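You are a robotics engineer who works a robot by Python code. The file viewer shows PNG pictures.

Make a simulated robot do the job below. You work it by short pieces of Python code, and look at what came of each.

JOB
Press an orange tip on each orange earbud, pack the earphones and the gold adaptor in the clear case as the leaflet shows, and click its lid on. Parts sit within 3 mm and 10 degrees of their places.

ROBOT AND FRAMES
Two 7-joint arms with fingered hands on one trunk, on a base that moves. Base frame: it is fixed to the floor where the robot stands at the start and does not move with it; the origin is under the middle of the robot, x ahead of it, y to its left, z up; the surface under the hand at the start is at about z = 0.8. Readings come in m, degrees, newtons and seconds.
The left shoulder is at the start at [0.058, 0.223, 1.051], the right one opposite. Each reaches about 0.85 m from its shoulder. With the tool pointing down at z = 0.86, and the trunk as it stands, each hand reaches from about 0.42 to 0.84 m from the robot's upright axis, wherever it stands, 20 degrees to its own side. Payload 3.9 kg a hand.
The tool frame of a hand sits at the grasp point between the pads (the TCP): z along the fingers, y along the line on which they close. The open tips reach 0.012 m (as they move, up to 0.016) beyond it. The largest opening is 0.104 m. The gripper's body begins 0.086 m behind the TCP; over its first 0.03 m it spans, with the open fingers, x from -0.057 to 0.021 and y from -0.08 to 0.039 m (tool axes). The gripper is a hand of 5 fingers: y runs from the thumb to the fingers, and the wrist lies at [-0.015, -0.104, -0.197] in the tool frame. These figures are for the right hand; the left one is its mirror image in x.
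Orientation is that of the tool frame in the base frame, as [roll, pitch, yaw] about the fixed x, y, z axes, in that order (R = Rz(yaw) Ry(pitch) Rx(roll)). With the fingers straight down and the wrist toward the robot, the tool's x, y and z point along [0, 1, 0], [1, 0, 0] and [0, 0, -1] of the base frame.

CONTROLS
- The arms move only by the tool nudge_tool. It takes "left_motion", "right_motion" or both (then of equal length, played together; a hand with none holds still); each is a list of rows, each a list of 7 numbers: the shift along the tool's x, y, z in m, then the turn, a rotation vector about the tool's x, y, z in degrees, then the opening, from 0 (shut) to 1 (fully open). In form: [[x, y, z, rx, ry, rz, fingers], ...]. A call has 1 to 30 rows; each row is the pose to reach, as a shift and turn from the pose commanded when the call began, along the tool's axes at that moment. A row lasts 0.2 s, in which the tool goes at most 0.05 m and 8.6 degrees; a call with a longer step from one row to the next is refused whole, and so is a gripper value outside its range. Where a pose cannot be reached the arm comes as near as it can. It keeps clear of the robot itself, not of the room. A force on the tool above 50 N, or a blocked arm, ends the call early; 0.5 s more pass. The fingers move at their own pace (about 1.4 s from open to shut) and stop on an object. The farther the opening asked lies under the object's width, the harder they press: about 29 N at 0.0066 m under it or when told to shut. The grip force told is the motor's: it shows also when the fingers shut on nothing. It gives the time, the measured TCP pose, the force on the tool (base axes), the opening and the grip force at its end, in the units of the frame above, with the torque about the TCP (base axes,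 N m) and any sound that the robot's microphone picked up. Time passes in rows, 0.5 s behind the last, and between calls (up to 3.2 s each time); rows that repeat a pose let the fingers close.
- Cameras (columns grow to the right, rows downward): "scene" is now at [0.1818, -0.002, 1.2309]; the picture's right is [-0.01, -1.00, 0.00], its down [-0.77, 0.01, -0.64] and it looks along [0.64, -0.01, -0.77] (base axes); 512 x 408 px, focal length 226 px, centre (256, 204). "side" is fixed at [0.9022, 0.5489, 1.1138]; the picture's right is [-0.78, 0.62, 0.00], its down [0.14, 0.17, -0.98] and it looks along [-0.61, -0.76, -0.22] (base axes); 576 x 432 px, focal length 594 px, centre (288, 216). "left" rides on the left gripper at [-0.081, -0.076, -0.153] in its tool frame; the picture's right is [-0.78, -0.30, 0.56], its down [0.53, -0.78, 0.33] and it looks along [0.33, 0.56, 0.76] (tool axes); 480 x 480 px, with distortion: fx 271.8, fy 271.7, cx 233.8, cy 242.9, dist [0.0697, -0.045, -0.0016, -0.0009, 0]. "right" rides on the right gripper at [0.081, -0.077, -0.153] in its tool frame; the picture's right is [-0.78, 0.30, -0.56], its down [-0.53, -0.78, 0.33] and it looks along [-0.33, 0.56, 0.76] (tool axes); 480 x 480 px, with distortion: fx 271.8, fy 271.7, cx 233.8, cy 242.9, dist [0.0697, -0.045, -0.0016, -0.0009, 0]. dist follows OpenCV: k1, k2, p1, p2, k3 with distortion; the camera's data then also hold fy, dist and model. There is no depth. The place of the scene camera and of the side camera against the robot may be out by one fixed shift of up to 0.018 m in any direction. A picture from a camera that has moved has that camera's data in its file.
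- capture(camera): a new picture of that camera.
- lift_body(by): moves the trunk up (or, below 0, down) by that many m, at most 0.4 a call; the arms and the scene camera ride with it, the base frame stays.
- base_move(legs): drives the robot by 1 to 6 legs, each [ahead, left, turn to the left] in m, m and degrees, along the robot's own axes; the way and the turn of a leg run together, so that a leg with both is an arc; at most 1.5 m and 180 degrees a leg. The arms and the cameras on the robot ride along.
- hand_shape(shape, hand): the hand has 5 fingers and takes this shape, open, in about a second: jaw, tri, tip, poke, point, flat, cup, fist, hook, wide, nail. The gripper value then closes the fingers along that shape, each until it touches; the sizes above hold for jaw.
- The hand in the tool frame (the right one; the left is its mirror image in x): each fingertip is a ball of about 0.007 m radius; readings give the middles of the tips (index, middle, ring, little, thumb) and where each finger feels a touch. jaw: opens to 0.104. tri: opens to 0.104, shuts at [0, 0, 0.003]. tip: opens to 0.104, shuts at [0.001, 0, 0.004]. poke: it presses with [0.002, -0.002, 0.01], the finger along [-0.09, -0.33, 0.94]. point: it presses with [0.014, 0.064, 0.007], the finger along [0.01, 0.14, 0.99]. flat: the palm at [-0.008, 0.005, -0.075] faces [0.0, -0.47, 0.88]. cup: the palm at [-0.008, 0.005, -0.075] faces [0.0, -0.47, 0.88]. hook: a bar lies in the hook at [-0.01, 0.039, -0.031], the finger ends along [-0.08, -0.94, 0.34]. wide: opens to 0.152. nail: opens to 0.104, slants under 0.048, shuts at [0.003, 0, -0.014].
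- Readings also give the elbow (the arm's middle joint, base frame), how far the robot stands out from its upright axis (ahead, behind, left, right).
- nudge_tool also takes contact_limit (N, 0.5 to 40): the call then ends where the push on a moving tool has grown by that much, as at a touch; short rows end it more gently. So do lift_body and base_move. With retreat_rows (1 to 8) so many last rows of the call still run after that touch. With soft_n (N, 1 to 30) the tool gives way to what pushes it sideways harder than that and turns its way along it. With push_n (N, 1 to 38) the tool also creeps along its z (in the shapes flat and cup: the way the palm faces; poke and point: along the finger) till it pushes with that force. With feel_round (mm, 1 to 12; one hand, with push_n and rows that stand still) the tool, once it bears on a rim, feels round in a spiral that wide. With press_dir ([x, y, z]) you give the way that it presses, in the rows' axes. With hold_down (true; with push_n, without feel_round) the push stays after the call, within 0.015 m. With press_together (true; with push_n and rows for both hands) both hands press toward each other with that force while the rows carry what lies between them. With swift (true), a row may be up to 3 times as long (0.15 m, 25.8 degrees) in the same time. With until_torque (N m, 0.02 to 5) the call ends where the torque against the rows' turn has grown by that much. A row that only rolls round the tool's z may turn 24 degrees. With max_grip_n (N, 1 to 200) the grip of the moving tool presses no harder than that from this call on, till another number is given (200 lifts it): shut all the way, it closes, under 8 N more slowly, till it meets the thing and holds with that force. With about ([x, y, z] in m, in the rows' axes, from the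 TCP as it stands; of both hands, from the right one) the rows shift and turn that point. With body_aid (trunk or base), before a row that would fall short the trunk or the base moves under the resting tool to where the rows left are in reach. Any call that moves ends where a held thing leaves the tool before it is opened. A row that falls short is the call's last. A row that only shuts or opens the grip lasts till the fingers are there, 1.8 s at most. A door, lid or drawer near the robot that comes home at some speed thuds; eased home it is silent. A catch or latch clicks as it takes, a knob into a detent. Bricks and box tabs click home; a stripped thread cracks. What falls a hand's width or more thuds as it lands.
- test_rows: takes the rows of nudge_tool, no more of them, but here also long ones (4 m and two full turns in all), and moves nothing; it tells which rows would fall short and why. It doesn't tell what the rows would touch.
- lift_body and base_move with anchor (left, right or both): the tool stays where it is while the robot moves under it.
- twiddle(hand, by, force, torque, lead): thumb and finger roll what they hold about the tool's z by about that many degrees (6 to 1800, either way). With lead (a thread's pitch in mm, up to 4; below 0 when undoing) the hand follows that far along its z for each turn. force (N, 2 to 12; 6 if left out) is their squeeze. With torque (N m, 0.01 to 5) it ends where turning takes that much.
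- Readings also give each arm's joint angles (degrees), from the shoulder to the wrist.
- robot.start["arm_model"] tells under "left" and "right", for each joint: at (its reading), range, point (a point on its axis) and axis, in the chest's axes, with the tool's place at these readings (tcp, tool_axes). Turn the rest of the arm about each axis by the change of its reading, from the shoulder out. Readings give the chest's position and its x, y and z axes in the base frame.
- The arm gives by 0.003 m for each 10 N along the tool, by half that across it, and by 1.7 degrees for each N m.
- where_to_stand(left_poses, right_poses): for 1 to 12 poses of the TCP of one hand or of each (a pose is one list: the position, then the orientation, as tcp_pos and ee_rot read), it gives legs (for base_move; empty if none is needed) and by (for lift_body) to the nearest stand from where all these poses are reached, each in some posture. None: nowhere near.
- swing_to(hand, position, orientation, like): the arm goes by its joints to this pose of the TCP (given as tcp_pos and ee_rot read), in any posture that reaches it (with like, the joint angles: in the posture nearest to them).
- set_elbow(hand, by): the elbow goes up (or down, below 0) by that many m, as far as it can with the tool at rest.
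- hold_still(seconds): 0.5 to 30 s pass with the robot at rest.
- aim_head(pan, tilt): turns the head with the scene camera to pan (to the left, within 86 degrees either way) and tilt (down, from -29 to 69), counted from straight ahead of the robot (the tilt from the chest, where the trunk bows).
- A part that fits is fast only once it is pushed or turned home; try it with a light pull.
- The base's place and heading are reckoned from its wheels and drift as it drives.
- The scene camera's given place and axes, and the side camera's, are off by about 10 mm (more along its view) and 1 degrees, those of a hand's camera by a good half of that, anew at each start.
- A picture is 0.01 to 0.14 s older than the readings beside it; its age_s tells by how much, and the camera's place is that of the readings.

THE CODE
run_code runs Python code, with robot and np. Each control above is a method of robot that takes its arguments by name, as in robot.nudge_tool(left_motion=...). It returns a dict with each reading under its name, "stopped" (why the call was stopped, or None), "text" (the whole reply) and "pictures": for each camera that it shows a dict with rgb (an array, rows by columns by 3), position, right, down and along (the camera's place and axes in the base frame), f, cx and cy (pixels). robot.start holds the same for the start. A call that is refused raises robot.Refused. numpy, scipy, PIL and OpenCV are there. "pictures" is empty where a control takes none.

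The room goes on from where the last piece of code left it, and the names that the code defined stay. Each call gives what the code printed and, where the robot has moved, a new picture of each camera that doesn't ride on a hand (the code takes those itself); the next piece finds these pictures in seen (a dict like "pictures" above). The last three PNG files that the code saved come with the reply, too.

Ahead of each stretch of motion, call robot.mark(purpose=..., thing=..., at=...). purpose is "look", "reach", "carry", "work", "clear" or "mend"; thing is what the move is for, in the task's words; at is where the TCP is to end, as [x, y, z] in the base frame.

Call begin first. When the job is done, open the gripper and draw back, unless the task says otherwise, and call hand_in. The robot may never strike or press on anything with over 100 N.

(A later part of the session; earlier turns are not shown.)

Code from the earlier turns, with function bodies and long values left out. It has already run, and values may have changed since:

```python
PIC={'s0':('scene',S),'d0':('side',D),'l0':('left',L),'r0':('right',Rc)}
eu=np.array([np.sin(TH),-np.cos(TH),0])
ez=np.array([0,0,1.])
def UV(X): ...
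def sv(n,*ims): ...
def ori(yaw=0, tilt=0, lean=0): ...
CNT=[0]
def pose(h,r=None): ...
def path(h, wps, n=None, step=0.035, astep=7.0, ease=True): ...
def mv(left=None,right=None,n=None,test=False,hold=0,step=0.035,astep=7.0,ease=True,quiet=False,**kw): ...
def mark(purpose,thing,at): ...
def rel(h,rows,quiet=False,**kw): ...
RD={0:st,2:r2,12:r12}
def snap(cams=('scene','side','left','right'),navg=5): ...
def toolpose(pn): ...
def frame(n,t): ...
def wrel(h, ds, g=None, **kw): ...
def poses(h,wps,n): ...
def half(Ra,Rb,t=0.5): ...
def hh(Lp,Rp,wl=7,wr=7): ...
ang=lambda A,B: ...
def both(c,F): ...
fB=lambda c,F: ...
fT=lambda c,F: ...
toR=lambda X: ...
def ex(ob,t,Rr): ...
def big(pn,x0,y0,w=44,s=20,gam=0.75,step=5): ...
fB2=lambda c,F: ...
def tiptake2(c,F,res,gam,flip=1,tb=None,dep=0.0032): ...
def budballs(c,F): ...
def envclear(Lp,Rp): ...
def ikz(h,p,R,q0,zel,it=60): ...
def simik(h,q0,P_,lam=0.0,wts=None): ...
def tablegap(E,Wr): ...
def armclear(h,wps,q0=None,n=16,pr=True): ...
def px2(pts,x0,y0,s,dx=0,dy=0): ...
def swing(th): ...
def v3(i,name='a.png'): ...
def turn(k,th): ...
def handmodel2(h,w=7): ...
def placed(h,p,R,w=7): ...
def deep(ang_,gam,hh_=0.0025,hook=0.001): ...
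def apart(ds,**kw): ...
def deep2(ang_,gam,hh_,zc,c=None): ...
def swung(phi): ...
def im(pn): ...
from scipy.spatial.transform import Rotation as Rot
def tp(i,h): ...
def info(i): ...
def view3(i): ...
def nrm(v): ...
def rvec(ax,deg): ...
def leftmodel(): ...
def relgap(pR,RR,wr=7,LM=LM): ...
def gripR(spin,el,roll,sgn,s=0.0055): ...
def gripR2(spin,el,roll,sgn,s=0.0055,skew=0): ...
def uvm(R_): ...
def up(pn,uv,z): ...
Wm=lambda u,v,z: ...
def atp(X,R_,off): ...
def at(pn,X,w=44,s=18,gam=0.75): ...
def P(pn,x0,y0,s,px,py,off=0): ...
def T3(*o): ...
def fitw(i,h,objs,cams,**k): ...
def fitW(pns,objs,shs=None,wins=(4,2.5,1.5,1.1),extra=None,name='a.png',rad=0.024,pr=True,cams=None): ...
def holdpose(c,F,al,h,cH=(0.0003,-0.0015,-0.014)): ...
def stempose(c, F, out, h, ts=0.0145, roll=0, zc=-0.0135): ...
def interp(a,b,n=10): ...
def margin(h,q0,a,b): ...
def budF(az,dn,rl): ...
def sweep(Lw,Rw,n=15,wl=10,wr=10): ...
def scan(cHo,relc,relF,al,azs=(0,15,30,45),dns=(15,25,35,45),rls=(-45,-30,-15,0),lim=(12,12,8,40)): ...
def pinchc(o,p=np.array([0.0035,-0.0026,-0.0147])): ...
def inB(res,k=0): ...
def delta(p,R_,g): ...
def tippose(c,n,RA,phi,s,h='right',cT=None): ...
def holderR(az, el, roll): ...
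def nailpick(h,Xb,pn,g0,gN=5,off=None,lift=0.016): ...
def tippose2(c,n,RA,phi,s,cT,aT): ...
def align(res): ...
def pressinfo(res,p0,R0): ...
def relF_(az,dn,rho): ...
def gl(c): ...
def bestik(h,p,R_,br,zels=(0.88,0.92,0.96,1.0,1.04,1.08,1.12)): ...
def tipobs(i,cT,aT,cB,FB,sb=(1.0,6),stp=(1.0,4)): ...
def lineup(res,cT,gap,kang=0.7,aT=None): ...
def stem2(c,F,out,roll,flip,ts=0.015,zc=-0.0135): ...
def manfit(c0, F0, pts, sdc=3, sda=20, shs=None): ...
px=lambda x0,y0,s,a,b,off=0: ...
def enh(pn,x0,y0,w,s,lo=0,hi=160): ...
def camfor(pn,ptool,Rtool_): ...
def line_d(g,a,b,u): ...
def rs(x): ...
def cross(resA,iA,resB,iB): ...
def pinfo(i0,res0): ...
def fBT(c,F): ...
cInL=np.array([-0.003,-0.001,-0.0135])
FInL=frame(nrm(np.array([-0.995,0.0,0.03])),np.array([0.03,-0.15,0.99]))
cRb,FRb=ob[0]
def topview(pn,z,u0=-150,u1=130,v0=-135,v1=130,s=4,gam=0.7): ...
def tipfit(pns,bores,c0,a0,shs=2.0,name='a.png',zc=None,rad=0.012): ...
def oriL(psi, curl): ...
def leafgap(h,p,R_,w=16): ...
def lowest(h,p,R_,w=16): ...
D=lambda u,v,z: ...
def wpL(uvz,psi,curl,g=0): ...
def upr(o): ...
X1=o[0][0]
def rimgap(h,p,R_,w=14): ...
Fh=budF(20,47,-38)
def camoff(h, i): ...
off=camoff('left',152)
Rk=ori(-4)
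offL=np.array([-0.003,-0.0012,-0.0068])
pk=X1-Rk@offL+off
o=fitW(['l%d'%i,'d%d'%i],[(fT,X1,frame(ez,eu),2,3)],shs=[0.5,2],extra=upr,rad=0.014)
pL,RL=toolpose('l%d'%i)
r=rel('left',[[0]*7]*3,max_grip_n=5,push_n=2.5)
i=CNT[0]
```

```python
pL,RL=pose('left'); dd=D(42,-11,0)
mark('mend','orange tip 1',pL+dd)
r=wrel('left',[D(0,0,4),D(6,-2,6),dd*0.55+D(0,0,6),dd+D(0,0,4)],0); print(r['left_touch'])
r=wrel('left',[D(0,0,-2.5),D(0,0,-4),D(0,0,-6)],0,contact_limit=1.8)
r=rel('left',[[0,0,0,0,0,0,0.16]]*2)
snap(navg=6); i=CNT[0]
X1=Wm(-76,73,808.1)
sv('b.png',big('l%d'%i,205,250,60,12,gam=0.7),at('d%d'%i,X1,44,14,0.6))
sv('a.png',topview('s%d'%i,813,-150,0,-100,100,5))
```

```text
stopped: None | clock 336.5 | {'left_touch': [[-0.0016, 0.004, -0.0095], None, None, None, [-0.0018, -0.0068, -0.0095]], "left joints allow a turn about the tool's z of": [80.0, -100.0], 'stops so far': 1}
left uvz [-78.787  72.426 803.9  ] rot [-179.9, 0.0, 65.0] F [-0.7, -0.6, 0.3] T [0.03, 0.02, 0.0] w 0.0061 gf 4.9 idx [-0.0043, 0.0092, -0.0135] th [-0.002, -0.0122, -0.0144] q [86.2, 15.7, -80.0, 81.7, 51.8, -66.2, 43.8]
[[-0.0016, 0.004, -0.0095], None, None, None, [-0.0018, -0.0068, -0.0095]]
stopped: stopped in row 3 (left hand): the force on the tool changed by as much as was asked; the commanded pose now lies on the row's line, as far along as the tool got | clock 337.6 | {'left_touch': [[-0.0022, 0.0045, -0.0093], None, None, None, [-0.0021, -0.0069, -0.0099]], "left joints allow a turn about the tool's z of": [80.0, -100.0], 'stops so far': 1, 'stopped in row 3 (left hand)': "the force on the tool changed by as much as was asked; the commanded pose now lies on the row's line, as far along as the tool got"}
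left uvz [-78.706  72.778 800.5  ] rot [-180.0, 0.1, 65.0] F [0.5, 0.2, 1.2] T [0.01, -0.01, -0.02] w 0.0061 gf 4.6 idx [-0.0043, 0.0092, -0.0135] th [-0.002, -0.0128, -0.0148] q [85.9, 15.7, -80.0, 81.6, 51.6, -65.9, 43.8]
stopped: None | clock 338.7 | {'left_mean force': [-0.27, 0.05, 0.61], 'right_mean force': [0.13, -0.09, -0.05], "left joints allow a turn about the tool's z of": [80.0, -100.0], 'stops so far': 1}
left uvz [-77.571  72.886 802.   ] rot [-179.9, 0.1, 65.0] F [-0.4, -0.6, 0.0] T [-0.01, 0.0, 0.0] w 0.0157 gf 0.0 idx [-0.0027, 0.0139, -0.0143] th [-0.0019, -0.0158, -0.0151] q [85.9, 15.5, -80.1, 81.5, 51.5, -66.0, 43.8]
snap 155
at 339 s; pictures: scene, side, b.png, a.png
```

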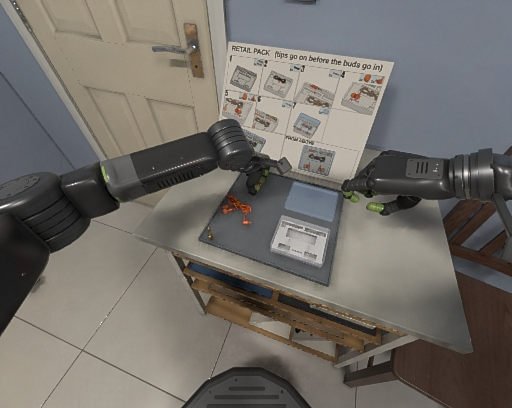

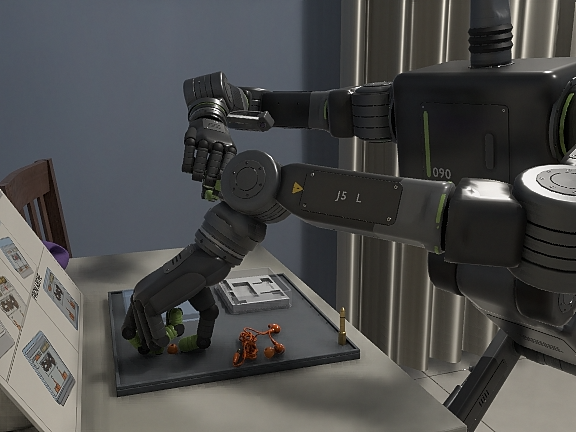

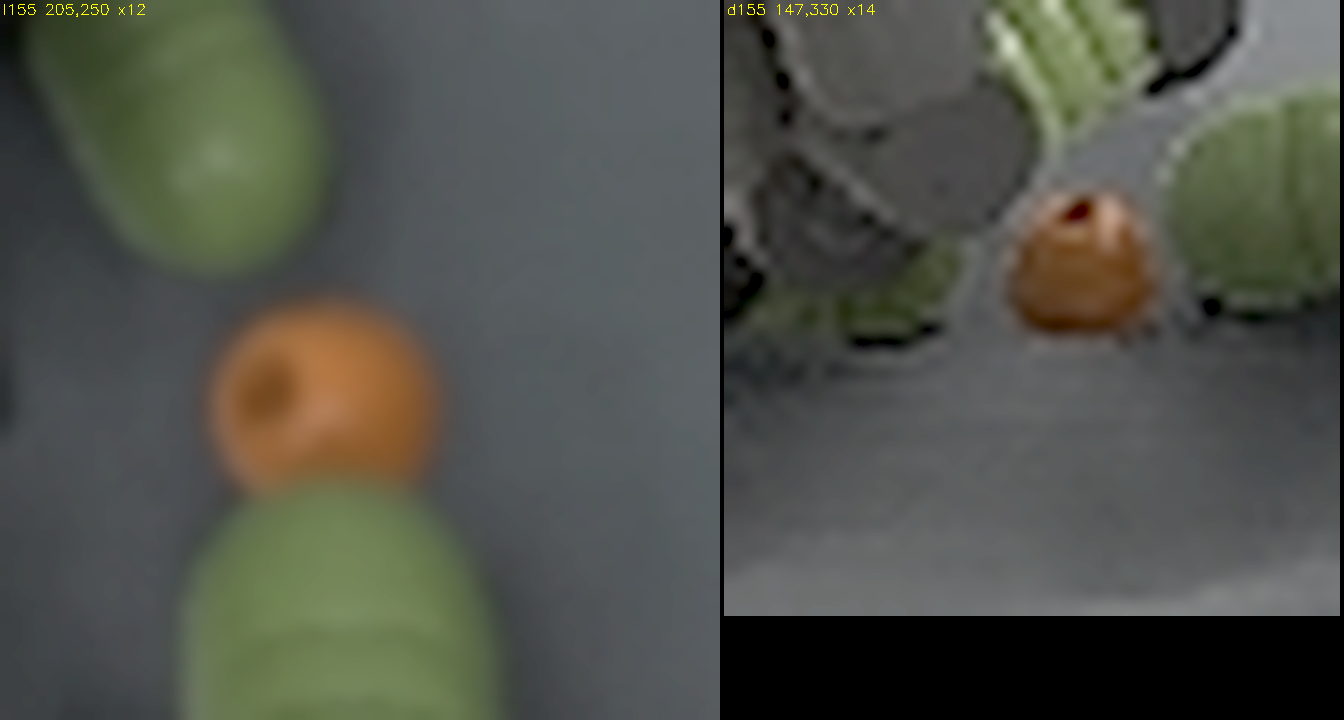

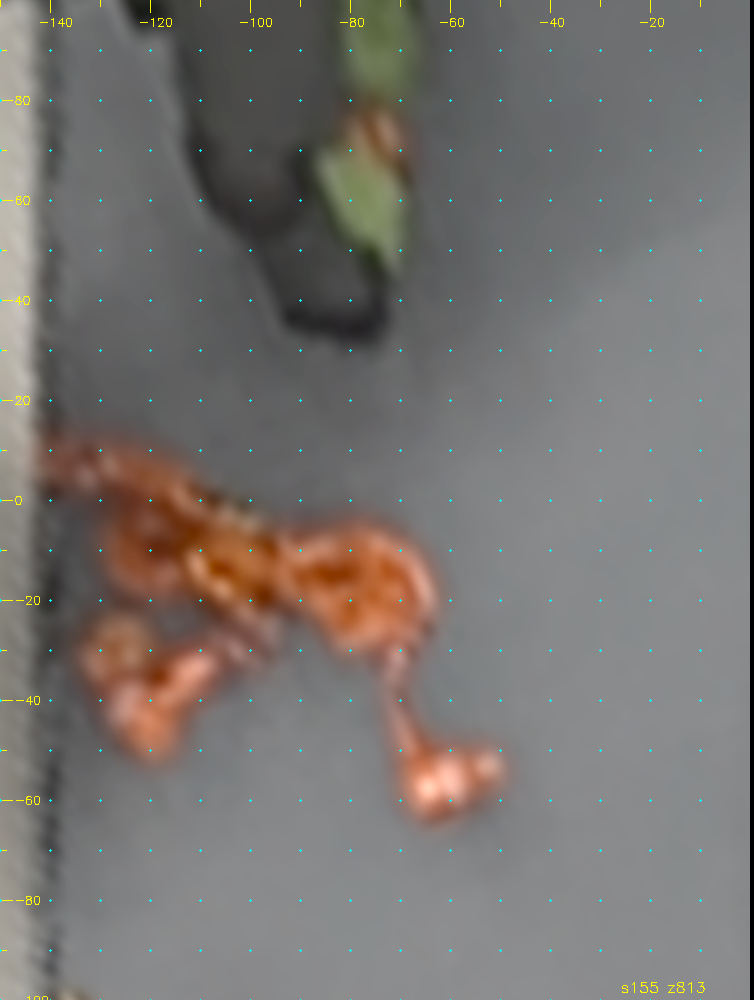

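```python
cH=Wm(-90,-27,866); Fh=budF(20,47,-38)
RHo=Fh@FInL.T; cHL=np.array([-0.0032,-0.0008,-0.0135]); pHo=cH-RHo@cHL
pS,RS=stempose(cRb,FRb,-6,'right',ts=0.0145,zc=-0.0115)
pS2,RS2=stem2(cH,Fh,-6,0,0,ts=0.0145,zc=-0.0115)
print(uvm(RS),UV(pS)*1000); print(uvm(RS2),UV(pS2)*1000); print(uvm(RHo),UV(pHo)*1000)
print(lowest('right',pS,RS,10))
for back in (0,30,45,60):
    pW=pHo-RHo[:,2]*back/1000
    print(back,'pick',hh((pW,RHo),(pS,RS),16,10)[:1],'hover',hh((pW,RHo),(pS+[0,0,0.025],RS),16,10)[:1],'ho',hh((pW,RHo),(pS2,RS2),16,4)[:1])
pL,RL=pose('left'); pR,RR=pose('right')
pW=pHo-RHo[:,2]*0.05
Lw=[(pL+[0,0,0.022],RL,0.16),(Wm(-115,35,870),half(RL,RHo),0.17),(pW,RHo,0.17)]
Rw=[(Wm(60,-30,900),half(RR,RS),0.12),(pS+[0,0,0.024],RS,0.11)]
armclear('left',Lw); armclear('right',Rw); sweep(Lw,Rw,20); mv(Lw,Rw,test=True)
```

```text
[[ 0.32 -0.92 -0.22]
 [-0.95 -0.31 -0.06]
 [-0.01  0.23 -0.97]] [-70.699 -38.232 804.735]
[[-0.67 -0.31  0.67]
 [-0.69  0.59 -0.42]
 [-0.26 -0.75 -0.61]] [-83.092 -30.096 845.516]
[[-0.67  0.6  -0.44]
 [ 0.23  0.73  0.64]
 [ 0.7   0.33 -0.63]] [-82.464 -20.064 856.607]
{'index': [-94.0, -51.0, np.float64(809.4)], 'thumb': [-56.0, -40.0, np.float64(812.1)], 'curl': [-110.0, -47.0, np.float64(828.0)], 'palm': [-88.0, -72.0, np.float64(874.5)], 'cam': [36.0, -126.0, np.float64(923.1)], 'inail': [-83.0, -51.0, np.float64(808.9)], 'tnail': [-59.0, -43.0, np.float64(811.0)]}
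0 pick [(np.float64(-17.1), 'Lcurl-Rcurl')] hover [(np.float64(-15.8), 'Lthumb-Rindex')] ho [(np.float64(5.1), 'Linail-Rthumb')]
30 pick [(np.float64(-16.1), 'Lindex-Rpalm')] hover [(np.float64(-11.6), 'Lindex-Rcurl')] ho [(np.float64(31.8), 'Linail-Rthumb')]
45 pick [(np.float64(-10.1), 'Linail-Rpalm')] hover [(np.float64(-12.6), 'Lindex-Rcurl')] ho [(np.float64(46.5), 'Linail-Rthumb')]
60 pick [(np.float64(4.1), 'Linail-Rpalm')] hover [(np.float64(-2.0), 'Lindex-Rcurl')] ho [(np.float64(61.2), 'Linail-Rthumb')]
left forearm-table min 85 (row 15) end 85 | margin min 38 end 38 | elbow z end 0.896 [ 55.  47. -51. 105. 114. -26. -24.]
right forearm-table min 164 (row 15) end 164 | margin min 18 end 42 | elbow z end 1.026 [ 94.  30. -87. 101.  85. -56. -21.]
hands [76, 69, 70, 72, 76, 80, 85, 89, 95, 101, 103, 87, 71, 54, 39, 26, 15, 6, -1, -7] Lindex-Rcurl
env [11, 22, 26, 30, 34, 38, 42, 46, 51, 55, np.float64(51.478883737354984), np.float64(44.94162344222241), np.float64(38.460853769247684), np.float64(32.74728681792094), np.float64(26.926475893255585), 44, 39, 33, 29, 25]
12 every row is in reach
left fingertips at the last pose, as now bent (base frame): [[0.524, 0.049, 0.907], [0.52, 0.095, 0.918], [0.532, 0.108, 0.914], [0.541, 0.118, 0.911], [0.507, 0.064, 0.887]]
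right fingertips at the last pose, as now bent (base frame): [[0.497, 0.019, 0.841], [0.5, 0.001, 0.877], [0.513, -0.002, 0.889], [0.523, -0.002, 0.897], [0.495, -0.012, 0.844]]
at 339 s; pictures: scene, side
```

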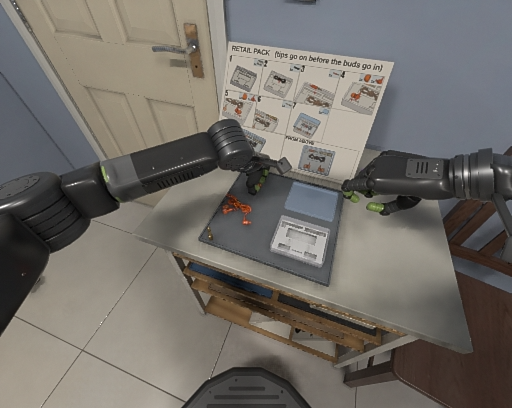

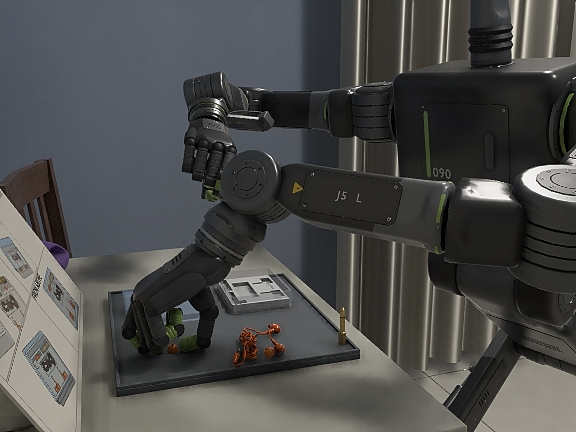

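```python
for d_ in ((-60,-15,30),(-70,-10,25),(-75,-20,35),(-65,-20,20)):
    pW=pHo+D(*d_)
    seq=[(pS+[0,0,0.024],RS),(pS,RS),((pS+pS2)/2+[0,0,0.005],half(RS,RS2)),(pS2,RS2)]
    print(d_,[hh((pW,RHo),s_,16,10)[0] for s_ in seq])
pW=pHo+D(-72,-15,28)
Lw=[(pL+[0,0,0.022],RL,0.16),(Wm(-125,30,868),half(RL,RHo),0.17),(pW,RHo,0.17)]
armclear('left',Lw); sweep(Lw,Rw,20); t=mv(Lw,Rw,test=True)
```

```text
(-60, -15, 30) [(np.float64(15.4), 'Lindex-Rcurl'), (np.float64(18.1), 'Linail-Rpalm'), (np.float64(20.6), 'Lindex-Rindex'), (np.float64(66.1), 'Linail-Rindex')]
(-70, -10, 25) [(np.float64(25.6), 'Linail-Rcurl'), (np.float64(27.2), 'Linail-Rcurl'), (np.float64(27.0), 'Lindex-Rindex'), (np.float64(66.9), 'Linail-Rindex')]
(-75, -20, 35) [(np.float64(30.6), 'Lindex-Rcurl'), (np.float64(33.9), 'Linail-Rpalm'), (np.float64(37.1), 'Lindex-Rindex'), (np.float64(80.7), 'Linail-Rindex')]
(-65, -20, 20) [(np.float64(20.0), 'Lindex-Rcurl'), (np.float64(21.8), 'Lindex-Rcurl'), (np.float64(24.5), 'Lindex-Rindex'), (np.float64(64.5), 'Linail-Rindex')]
left forearm-table min 89 (row 15) end 89 | margin min 38 end 42 | elbow z end 0.893 [ 53.  48. -46. 101. 122. -32. -33.]
hands [76, 69, 70, 73, 78, 84, 90, 96, 103, 110, 113, 99, 86, 73, 62, 52, 45, 38, 32, 27] Lindex-Rcurl
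env [11, 22, 26, 30, 33, 37, 41, 45, 49, 53, np.float64(51.478883737354984), np.float64(44.94162344222241), np.float64(38.460853769247684), np.float64(32.74728681792094), np.float64(26.926475893255585), 44, 39, 33, 29, 25]
12 every row is in reach
left fingertips at the last pose, as now bent (base frame): [[0.539, 0.083, 0.903], [0.534, 0.129, 0.914], [0.546, 0.142, 0.91], [0.555, 0.152, 0.907], [0.521, 0.098, 0.884]]
right fingertips at the last pose, as now bent (base frame): [[0.497, 0.019, 0.841], [0.5, 0.001, 0.877], [0.513, -0.002, 0.889], [0.523, -0.002, 0.897], [0.495, -0.012, 0.844]]
at 339 s; pictures: scene, side
```

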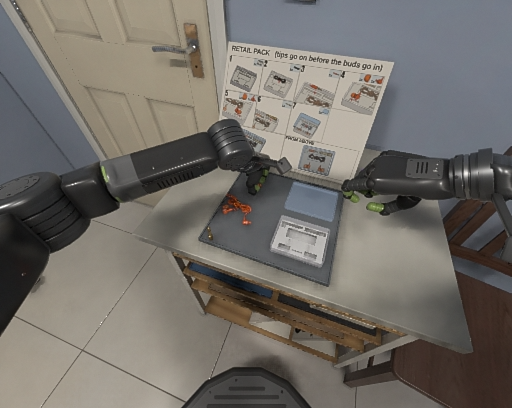

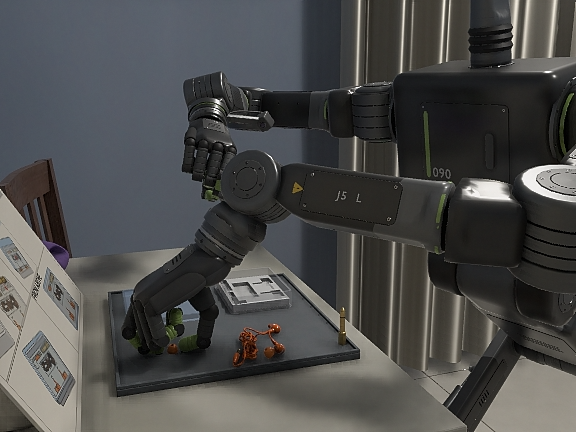

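```python
rows=path('left',Lw,16); print((np.array(rows)[:4,:3]*1000).round(1))
assert all(np.hypot(x[0],x[1])<0.002 or x[2]<-0.012 for x in rows[:4])
mark('reach','right earbud',pS)
r=mv(Lw,Rw,n=16)
snap(navg=8); i=CNT[0]
o=fitW(['r%d'%i,'l%d'%i,'d%d'%i],[(fB2,cRb,FRb,2.5,10)],shs=[0.5,1.5,2],extra=lambda o:[(o[0][0][2]-0.8138)*1000/0.6])
sv('b.png',PIC['r%d'%i][1]['rgb'],PIC['l%d'%i][1]['rgb'])
```

```text
[[ -0.   -0.  -12.9]
 [  1.9  -2.1 -23.9]
 [  7.3  -7.8 -29.4]
 [ 13.3 -14.1 -35.3]]
stopped: None | clock 343.0 | {"left joints allow a turn about the tool's z of": [150.0, -10.0], "right joints allow a turn about the tool's z of": [170.0, -160.0], 'stops so far': 1}
left uvz [-154.697  -35.899  883.5  ] rot [134.5, 26.0, 27.9] F [0.2, -0.5, -0.2] T [-0.01, 0.01, -0.01] w 0.0173 gf 0.1 idx [-0.0025, 0.0159, -0.0148] th [-0.0029, -0.0168, -0.0151] q [51.3, 48.3, -45.3, 100.9, 121.5, -31.9, -33.2]
right uvz [-71.17  -38.545 828.5  ] rot [-176.0, 12.7, 178.2] F [-0.3, -0.4, -0.4] T [0.02, -0.02, 0.03] w 0.0123 gf 0.1 idx [0.0031, 0.014, -0.0131] th [0.0032, -0.0139, -0.015] q [93.7, 29.6, -87.1, 101.1, 83.9, -55.8, -20.3]
snap 156
  fit [-64.5 -57.1 814.4] [[0.94, 0.34, -0.01], [-0.34, 0.94, -0.01]]
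  shifts [-0.1  0.1  0.2  1.7 -0.5  0.1]
at 343 s; pictures: scene, side, a.png, b.png
```

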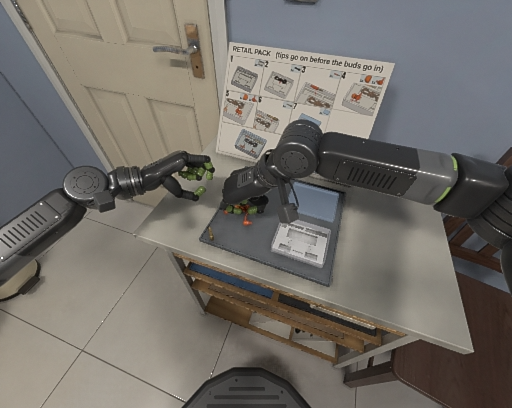

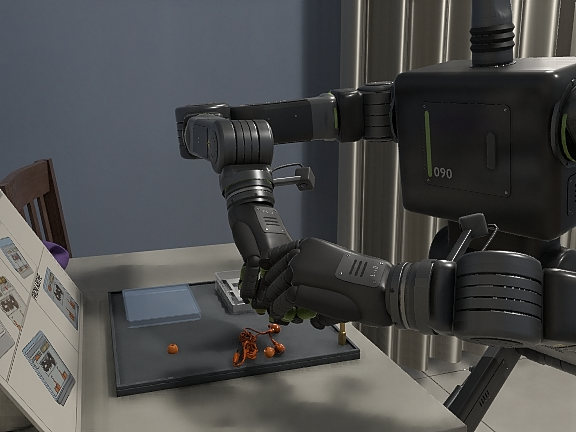

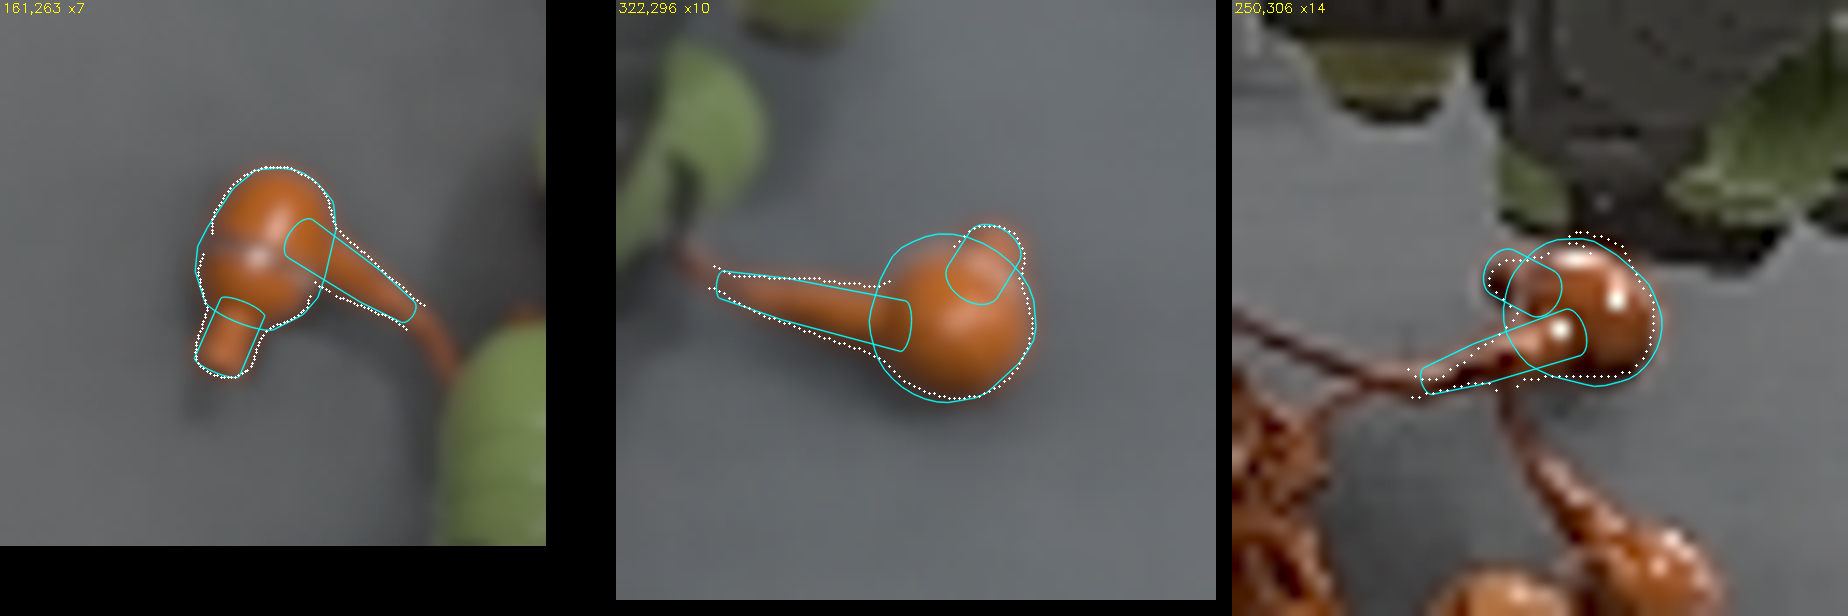

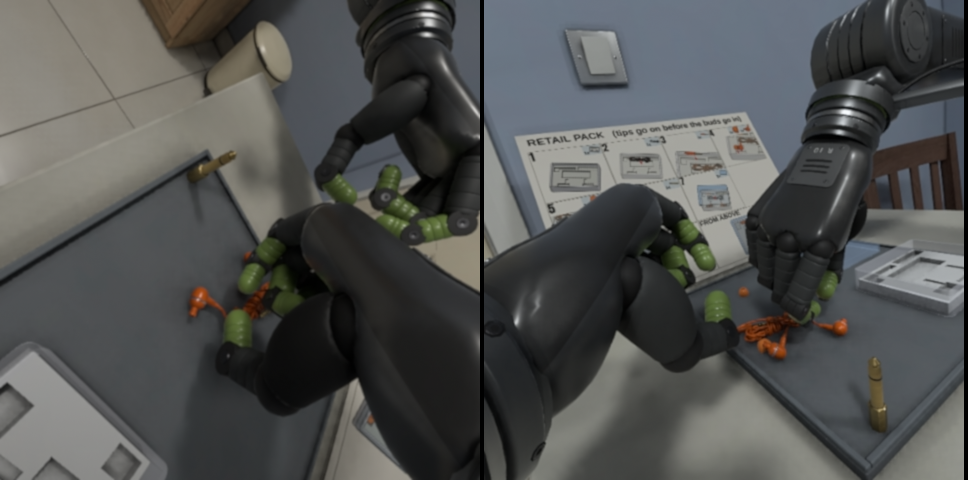

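```python
cRb,FRb=o[0]
pS,RS=stempose(cRb,FRb,-6,'right',ts=0.0140,zc=-0.0115)
print(lowest('right',pS,RS,11))
def goto_cam(h,i,p,R_):  # target in the camera-implied frame -> target for the reported frame
    pc,Rc=toolpose(h[0]+str(i)); pr,Rr=pose(h,RD[i])
    return pr+Rr@(Rc.T@(p-pc)),Rr@Rc.T@R_
p_,R_=goto_cam('right',i,pS,RS)
r=mv(None,[(p_+[0,0,0.008],R_,0.11),(p_,R_,0.11)],n=4,contact_limit=2.2)
snap(navg=8); i=CNT[0]
o=fitW(['r%d'%i,'l%d'%i,'d%d'%i],[(fB2,cRb,FRb,1.5,6)],shs=[0.5,1.5,2],extra=lambda o:[(o[0][0][2]-0.8140)*1000/0.6])
pR,RR=toolpose('r%d'%i); c,F=o[0]; print('bud in R',RR.T@(c-pR)*1000,'stem pt',RR.T@(c+0.014*F[:,1]-pR)*1000,(RR.T@F).T.round(2))
```

```text
{'index': [-81.0, -49.0, np.float64(809.8)], 'thumb': [-41.0, -32.0, np.float64(809.4)], 'curl': [-80.0, -35.0, np.float64(826.9)], 'palm': [-87.0, -62.0, np.float64(877.2)], 'cam': [39.0, -105.0, np.float64(929.7)], 'inail': [-77.0, -50.0, np.float64(809.2)], 'tnail': [-52.0, -41.0, np.float64(809.4)]}
stopped: None | clock 344.5 | {"right joints allow a turn about the tool's z of": [180.0, -120.0], 'stops so far': 1}
right uvz [-72.629 -40.059 803.7  ] rot [179.2, 4.9, 179.0] F [0.0, -0.2, -0.3] T [0.02, 0.0, -0.03] w 0.0123 gf 0.1 idx [0.0031, 0.014, -0.0131] th [0.0032, -0.0139, -0.015] q [88.2, 29.6, -84.4, 94.5, 94.0, -54.9, -30.7]
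snap 157
  fit [-64.  -57.8 814.3] [[0.95, 0.32, -0.03], [-0.31, 0.95, 0.08]]
  shifts [ 0.1  0.2  1.5  1.9  4.2 -2.7]
bud in R [ 17.274  -2.421 -12.641] stem pt [  3.278  -2.775 -12.564] [[ 0.03 -1.    0.01]
 [-1.   -0.03  0.01]
 [-0.01 -0.01 -1.  ]]
at 345 s; pictures: scene, side, a.png
```

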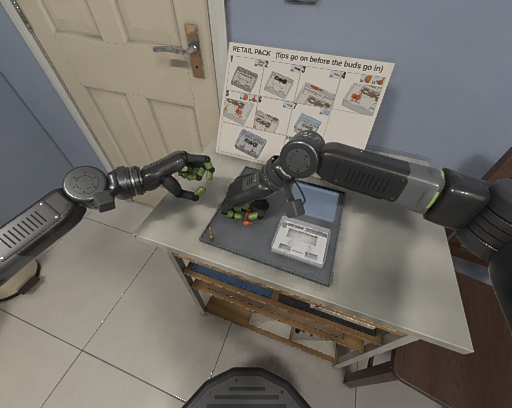

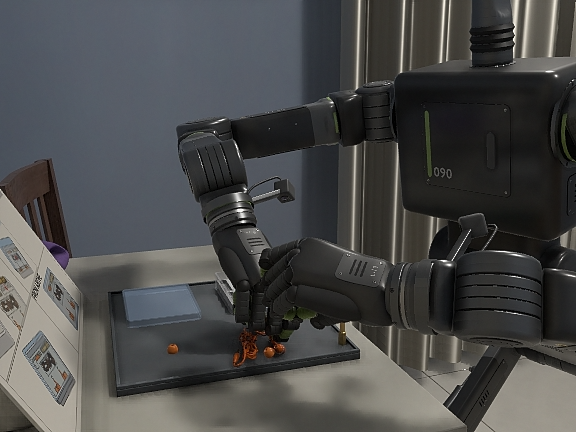

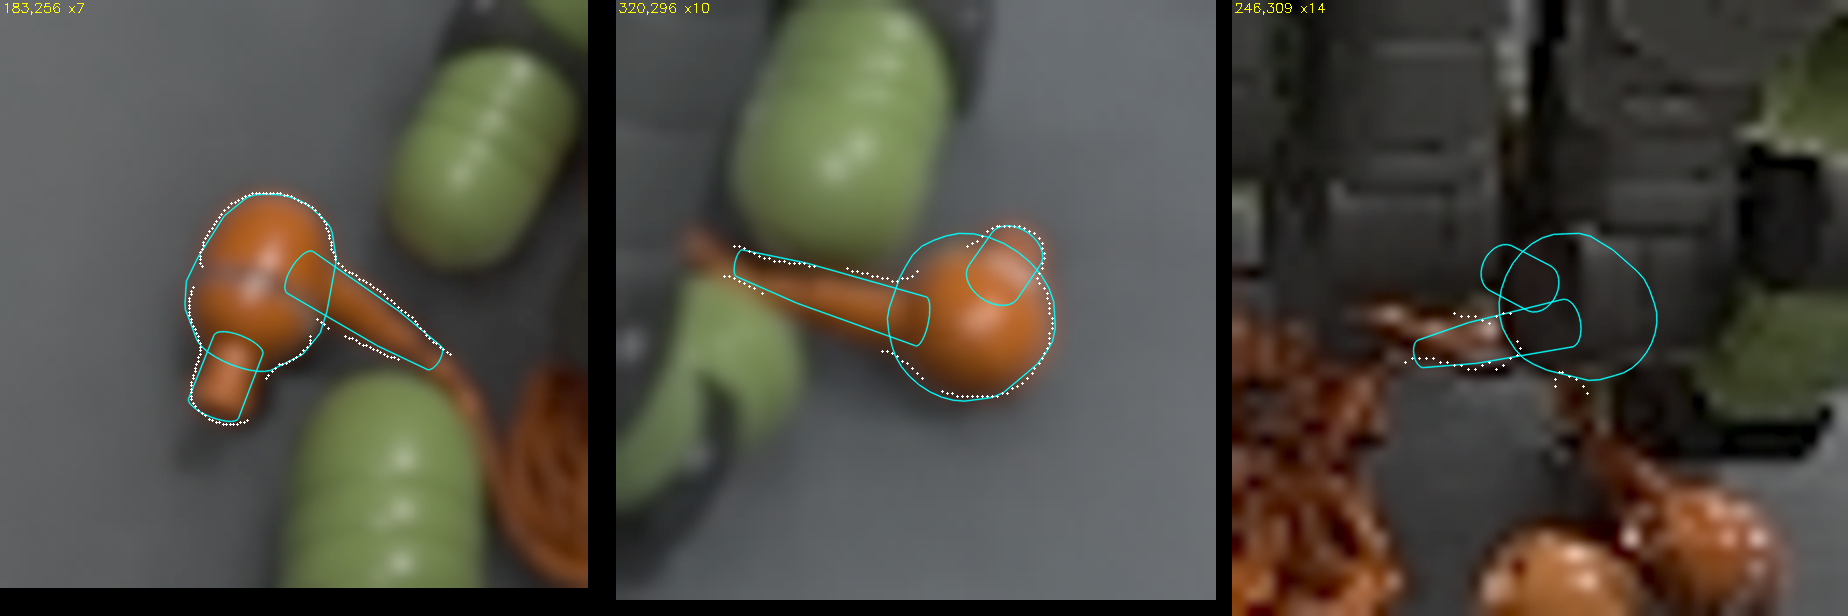

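```python
r=rel('right',[[0,-0.0005,0,0,0,0,0]]*2,max_grip_n=7); print(r['right_touch'])
snap(navg=8); i=CNT[0]
o=fitW(['r%d'%i,'l%d'%i],[(fB2,c,F,1.5,10)],shs=[0.5,1.5],extra=lambda o:[(o[0][0][2]-0.8140)*1000/1.5])
pR,RR=toolpose('r%d'%i); c,F=o[0]; print('bud in R',RR.T@(c-pR)*1000,'stem pt',RR.T@(c+0.014*F[:,1]-pR)*1000,(RR.T@F).T.round(2))
```

```text
stopped: None | clock 346.0 | {'right_touch': [[0.0055, -0.0014, -0.0082], None, None, None, [0.0047, -0.0048, -0.0076]], "right joints allow a turn about the tool's z of": [180.0, -120.0], 'stops so far': 1}
right uvz [-70.411 -37.724 804.8  ] rot [179.3, 5.0, 179.0] F [0.5, 0.1, 0.2] T [0.03, -0.01, 0.0] w 0.0001 gf 6.7 idx [0.005, 0.0039, -0.0136] th [0.003, -0.0105, -0.0142] q [88.3, 29.9, -84.3, 94.7, 94.0, -55.0, -30.6]
[[0.0055, -0.0014, -0.0082], None, None, None, [0.0047, -0.0048, -0.0076]]
snap 158
  fit [-63.8 -56.3 816.1] [[0.84, 0.33, -0.44], [-0.48, 0.82, -0.3]]
  shifts [-0.2 -0.  -1.6  3.7]
bud in R [ 16.942  -1.601 -12.234] stem pt [ 4.251  0.78  -6.823] [[ 0.01 -0.9   0.43]
 [-0.91  0.17  0.39]
 [-0.42 -0.39 -0.82]]
at 346 s; pictures: scene, side, a.png
```

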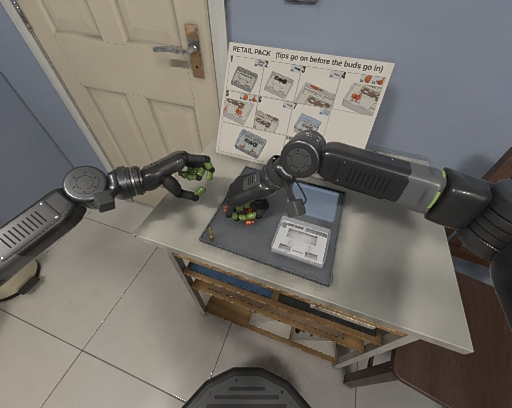

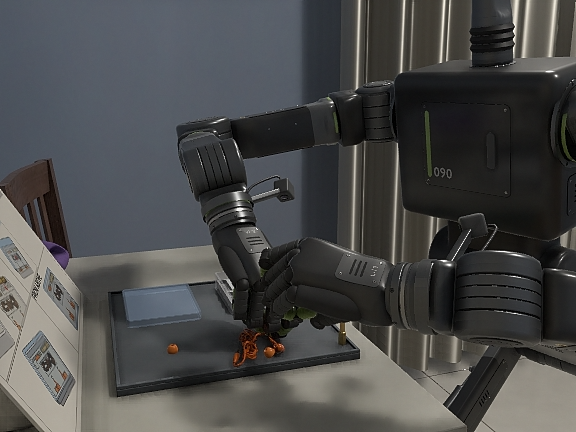

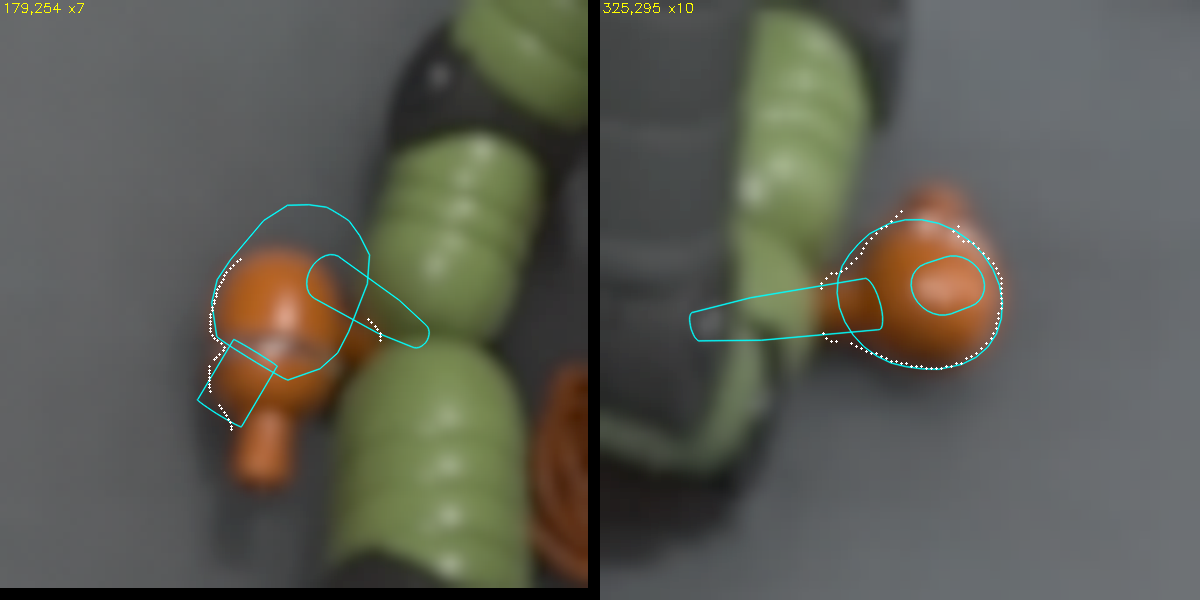

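```python
pts=[('r158',px(179,254,7,280,335),(3.0,0),1),('r158',px(179,254,7,261,472),(14.2,0),0.7),('l158',px(325,295,10,935,303,600),(0,0),0.8),('l158',px(325,295,10,938,205,600),(14.2,0),0.8),('l158',px(325,295,10,818,318,600),(0,10),1.0)]
c,F=manfit(cRb,FRb,pts,4,25,{'r158':0.4,'l158':1.5})
o=fitW(['r158','l158'],[(fB2,c,F,1.5,10)],shs=[0.5,1.5],extra=lambda o:[(o[0][0][2]-0.8140)*1000/1.5])
c,F=o[0]; print('bud in R',RR.T@(c-pR)*1000,'stem pt',RR.T@(c+0.012*F[:,1]-pR)*1000,(RR.T@F).T.round(2))
```

```text
res [-0.5  0.1  0.3 -0.1 -0.2 -0.2  0.3  0.3 -0.4  0. ] shifts {'l158': [0.5, -0.3], 'r158': [0.0, 0.0]}
  fit [-58.7 -55.6 816.5] [[0.84, 0.55, 0.04], [-0.53, 0.83, -0.2]]
  shifts [-0.   0.   0.3 -0.3]
bud in R [ 18.025  -6.648 -12.865] stem pt [ 6.803 -4.125 -9.445] [[-0.23 -0.97 -0.04]
 [-0.94  0.21  0.29]
 [-0.27  0.1  -0.96]]
at 346 s; pictures: a.png
```

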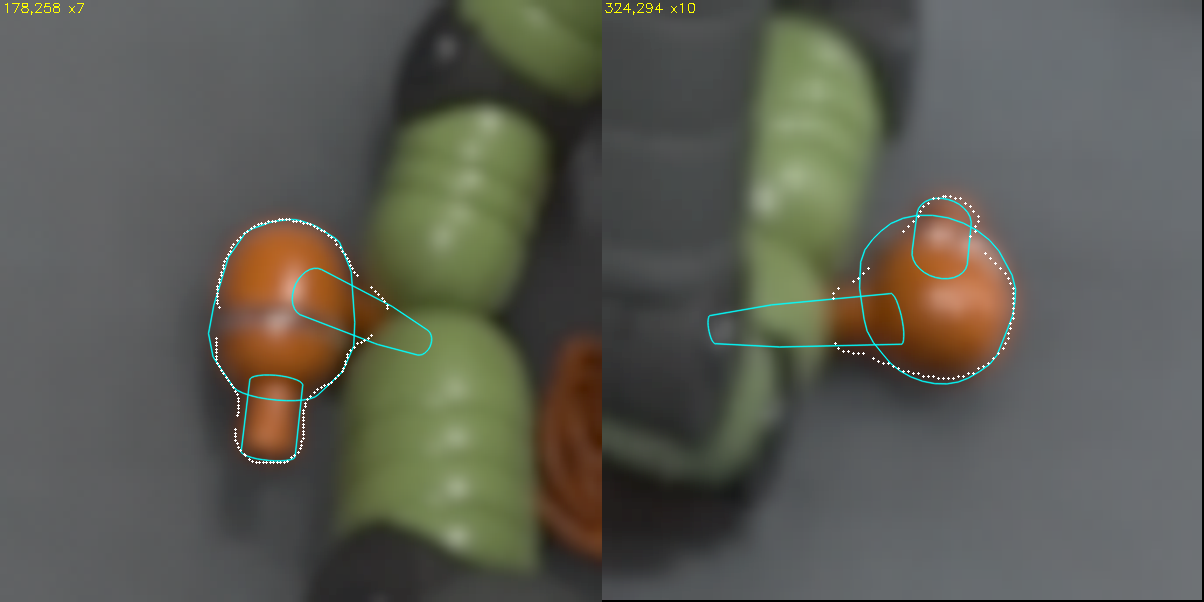

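```python
cInR=RR.T@(c-pR); FInR=RR.T@F
mark('carry','right earbud',pS2)
r=wrel('right',[D(0,0,5),D(-2,1,11),D(-5,3,18)],0); print(r['right_touch'])
snap(navg=8); i=CNT[0]
pR,RR=toolpose('r%d'%i)
o=fitW(['r%d'%i,'l%d'%i],[(fB2,pR+RR@cInR,RR@FInR,2,12)],shs=[0.5,1.5])
c,F=o[0]; print('bud in R',RR.T@(c-pR)*1000,'stem pt',RR.T@(c+0.012*F[:,1]-pR)*1000,(RR.T@F).T.round(2))
```

```text
stopped: None | clock 347.4 | {'right_touch': [[0.0046, -0.0009, -0.0074], None, None, None, [0.0053, -0.0053, -0.0085]], "right joints allow a turn about the tool's z of": [180.0, -140.0], 'stops so far': 1}
right uvz [-75.903 -36.485 821.1  ] rot [179.3, 5.0, 178.9] F [0.1, 0.5, 0.6] T [0.03, 0.01, 0.0] w 0.0001 gf 6.8 idx [0.005, 0.0039, -0.0136] th [0.0032, -0.0086, -0.0145] q [89.8, 29.0, -83.2, 93.8, 95.2, -56.8, -30.4]
[[0.0046, -0.0009, -0.0074], None, None, None, [0.0053, -0.0053, -0.0085]]
snap 159
  fit [-64.2 -53.  833.1] [[0.82, 0.57, 0.03], [-0.55, 0.81, -0.19]]
  shifts [0.1 0.  0.1 1.7]
bud in R [ 17.898  -6.782 -12.907] stem pt [ 6.722 -3.88  -9.643] [[-0.26 -0.97 -0.02]
 [-0.93  0.24  0.27]
 [-0.26  0.08 -0.96]]
at 347 s; pictures: scene, side, a.png
```

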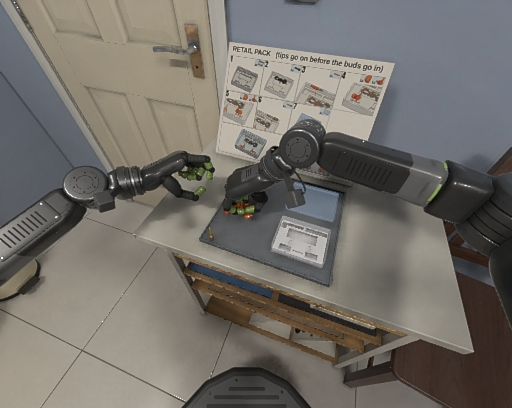

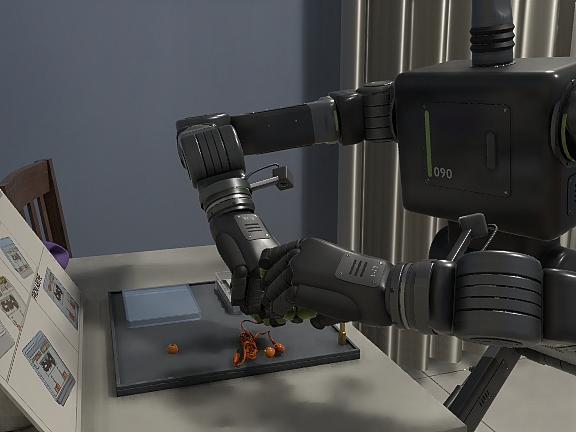

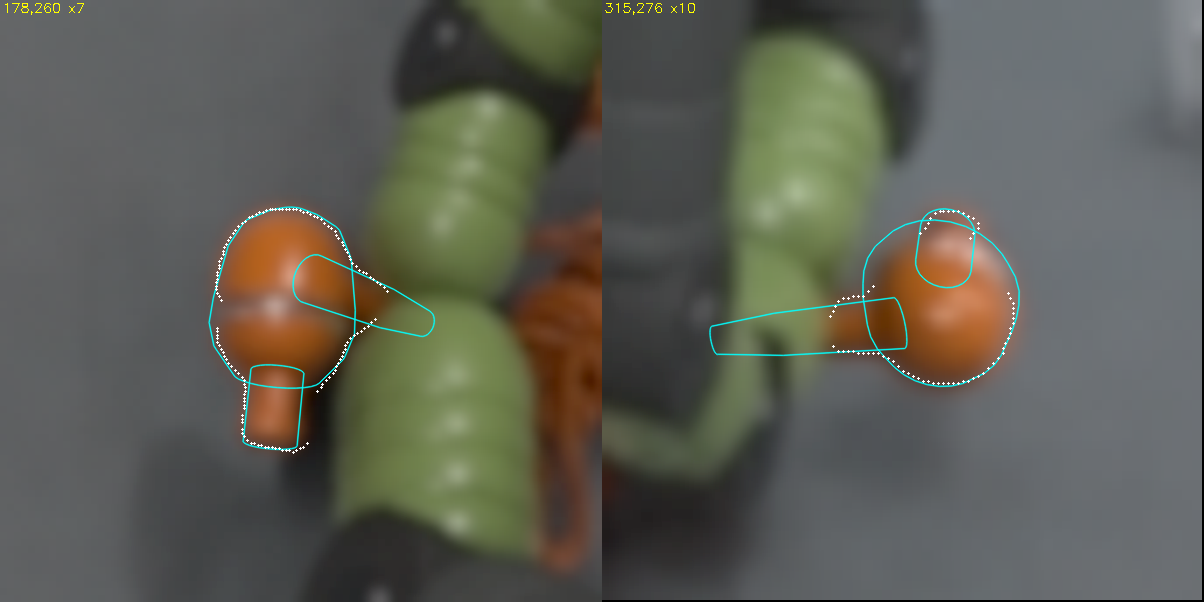

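```python
cInR=RR.T@(c-pR); FInR=RR.T@F
FInL0=frame(np.array([-1.,0,0]),np.array([0,0,1.]))
def holderFor(c,F,al,be,cz=-0.0135):
    R_=rvec(F[:,2],be)@rvec(F[:,0],al)@F@FInL0.T
    return c-R_@np.array([-0.0032,-0.0008,cz]),R_
RRo=Fh@FInR.T; pRo=cH-RRo@cInR
print(uvm(RRo),UV(pRo)*1000)
print('old alpha',np.degrees(Rot.from_matrix(FInL0@FInL.T).as_rotvec()))
for be in (-10,0,10):
    for al in (-20,-10,0,10,20):
        H_=holderFor(cH,Fh,al,be); print(be,al,[(float(a),b) for a,b in hh(H_,(pRo,RRo),8,0)[:2]],[(float(a),b) for a,b in hh(H_,(pRo,RRo),16,0)[:1]])
```

```text
[[-0.86 -0.27  0.43]
 [-0.49  0.69 -0.54]
 [-0.16 -0.67 -0.72]] [-79.915 -26.221 845.249]
old alpha [-8.611 -1.724  0.13 ]
-10 -20 [(-4.9, 'Lcurl-Rindex'), (-3.6, 'Linail-Rthumb')] [(-4.9, 'Lcurl-Rindex')]
-10 -10 [(-2.1, 'Linail-Rthumb'), (-1.2, 'Lindex-Rthumb')] [(-1.8, 'Linail-Rthumb')]
-10 0 [(-0.8, 'Linail-Rthumb'), (0.5, 'Lindex-Rthumb')] [(0.3, 'Linail-Rthumb')]
-10 10 [(0.5, 'Linail-Rthumb'), (2.1, 'Lindex-Rthumb')] [(2.4, 'Linail-Rthumb')]
-10 20 [(2.0, 'Linail-Rthumb'), (3.7, 'Lindex-Rthumb')] [(4.5, 'Linail-Rthumb')]
0 -20 [(-3.7, 'Linail-Rthumb'), (-2.6, 'Lindex-Rthumb')] [(-3.8, 'Linail-Rthumb')]
0 -10 [(-2.3, 'Linail-Rthumb'), (-1.0, 'Lindex-Rthumb')] [(-2.0, 'Linail-Rthumb')]
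0 0 [(-1.2, 'Linail-Rthumb'), (0.5, 'Lindex-Rthumb')] [(-0.0, 'Linail-Rthumb')]
0 10 [(0.1, 'Linail-Rthumb'), (2.0, 'Lindex-Rthumb')] [(2.0, 'Linail-Rthumb')]
0 20 [(1.5, 'Linail-Rthumb'), (3.5, 'Lindex-Rthumb')] [(4.0, 'Linail-Rthumb')]
10 -20 [(-3.0, 'Linail-Rthumb'), (-2.3, 'Lindex-Rthumb')] [(-3.0, 'Linail-Rthumb')]
10 -10 [(-2.0, 'Linail-Rthumb'), (-0.9, 'Lindex-Rthumb')] [(-1.6, 'Linail-Rthumb')]
10 0 [(-1.1, 'Linail-Rthumb'), (0.5, 'Lindex-Rthumb')] [(0.0, 'Linail-Rthumb')]
10 10 [(-0.0, 'Linail-Rthumb'), (1.9, 'Lindex-Rthumb')] [(1.8, 'Linail-Rthumb')]
10 20 [(1.2, 'Linail-Rthumb'), (3.3, 'Lindex-Rthumb')] [(3.6, 'Linail-Rthumb')]
at 347 s; pictures: none, as the robot has not moved
```

```python
for gam in (0,15,30):
    F_=rvec(Fh[:,0],-gam)@Fh; R_=F_@FInR.T; p_=cH-R_@cInR; H_=holderFor(cH,F_,22,0,-0.0132)
    print('gam',gam,uvm(F_)[1],hh(H_,(p_,R_),8,0)[:2],hh(H_,(p_,R_),16,0)[:1])
    armclear('right',[(p_,R_,0)]); armclear('left',[(*H_,0.17)])
    print(min(v[2] for v in lowest('right',p_,R_,0).values()),min(v[2] for v in lowest('left',*H_,16).values()),envclear(H_,(p_,R_)))
```

```text
gam 0 [ 0.64  0.23 -0.73] [(np.float64(2.1), 'Linail-Rthumb'), (np.float64(3.9), 'Ltnail-Rtnail')] [(np.float64(4.6), 'Linail-Rthumb')]
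right forearm-table min 145 (row 0) end 177 | margin min 47 end 47 | elbow z end 1.039 [ 97.  26. -89.  83. 101. -67.  58.]
left forearm-table min 16 (row 15) end 16 | margin min 39 end 39 | elbow z end 0.825 [ 40.  37. -44. 104. 117. -15. -43.]
828.2 805.2 -3
gam 15 [ 0.53  0.02 -0.85] [(np.float64(2.1), 'Linail-Rthumb'), (np.float64(3.9), 'Ltnail-Rtnail')] [(np.float64(4.6), 'Linail-Rthumb')]
right forearm-table min 144 (row 0) end 153 | margin min 50 end 53 | elbow z end 1.016 [ 92.  30. -87.  84. 109. -60.  57.]
left forearm-table min 61 (row 15) end 61 | margin min 40 end 40 | elbow z end 0.893 [ 58.  43. -60. 103. 106. -21. -19.]
814.2 836.0 6
gam 30 [ 0.39 -0.19 -0.9 ] [(np.float64(2.1), 'Linail-Rthumb'), (np.float64(3.9), 'Ltnail-Rtnail')] [(np.float64(4.6), 'Linail-Rthumb')]
right forearm-table min 117 (row 15) end 117 | margin min 45 end 45 | elbow z end 0.990 [ 86.  34. -85.  85. 119. -52.  56.]
left forearm-table min 88 (row 0) end 100 | margin min 42 end 44 | elbow z end 0.928 [ 69.  41. -65.  99. 102. -36.  -9.]
799.1 843.2 -9
at 347 s; pictures: none, as the robot has not moved
```

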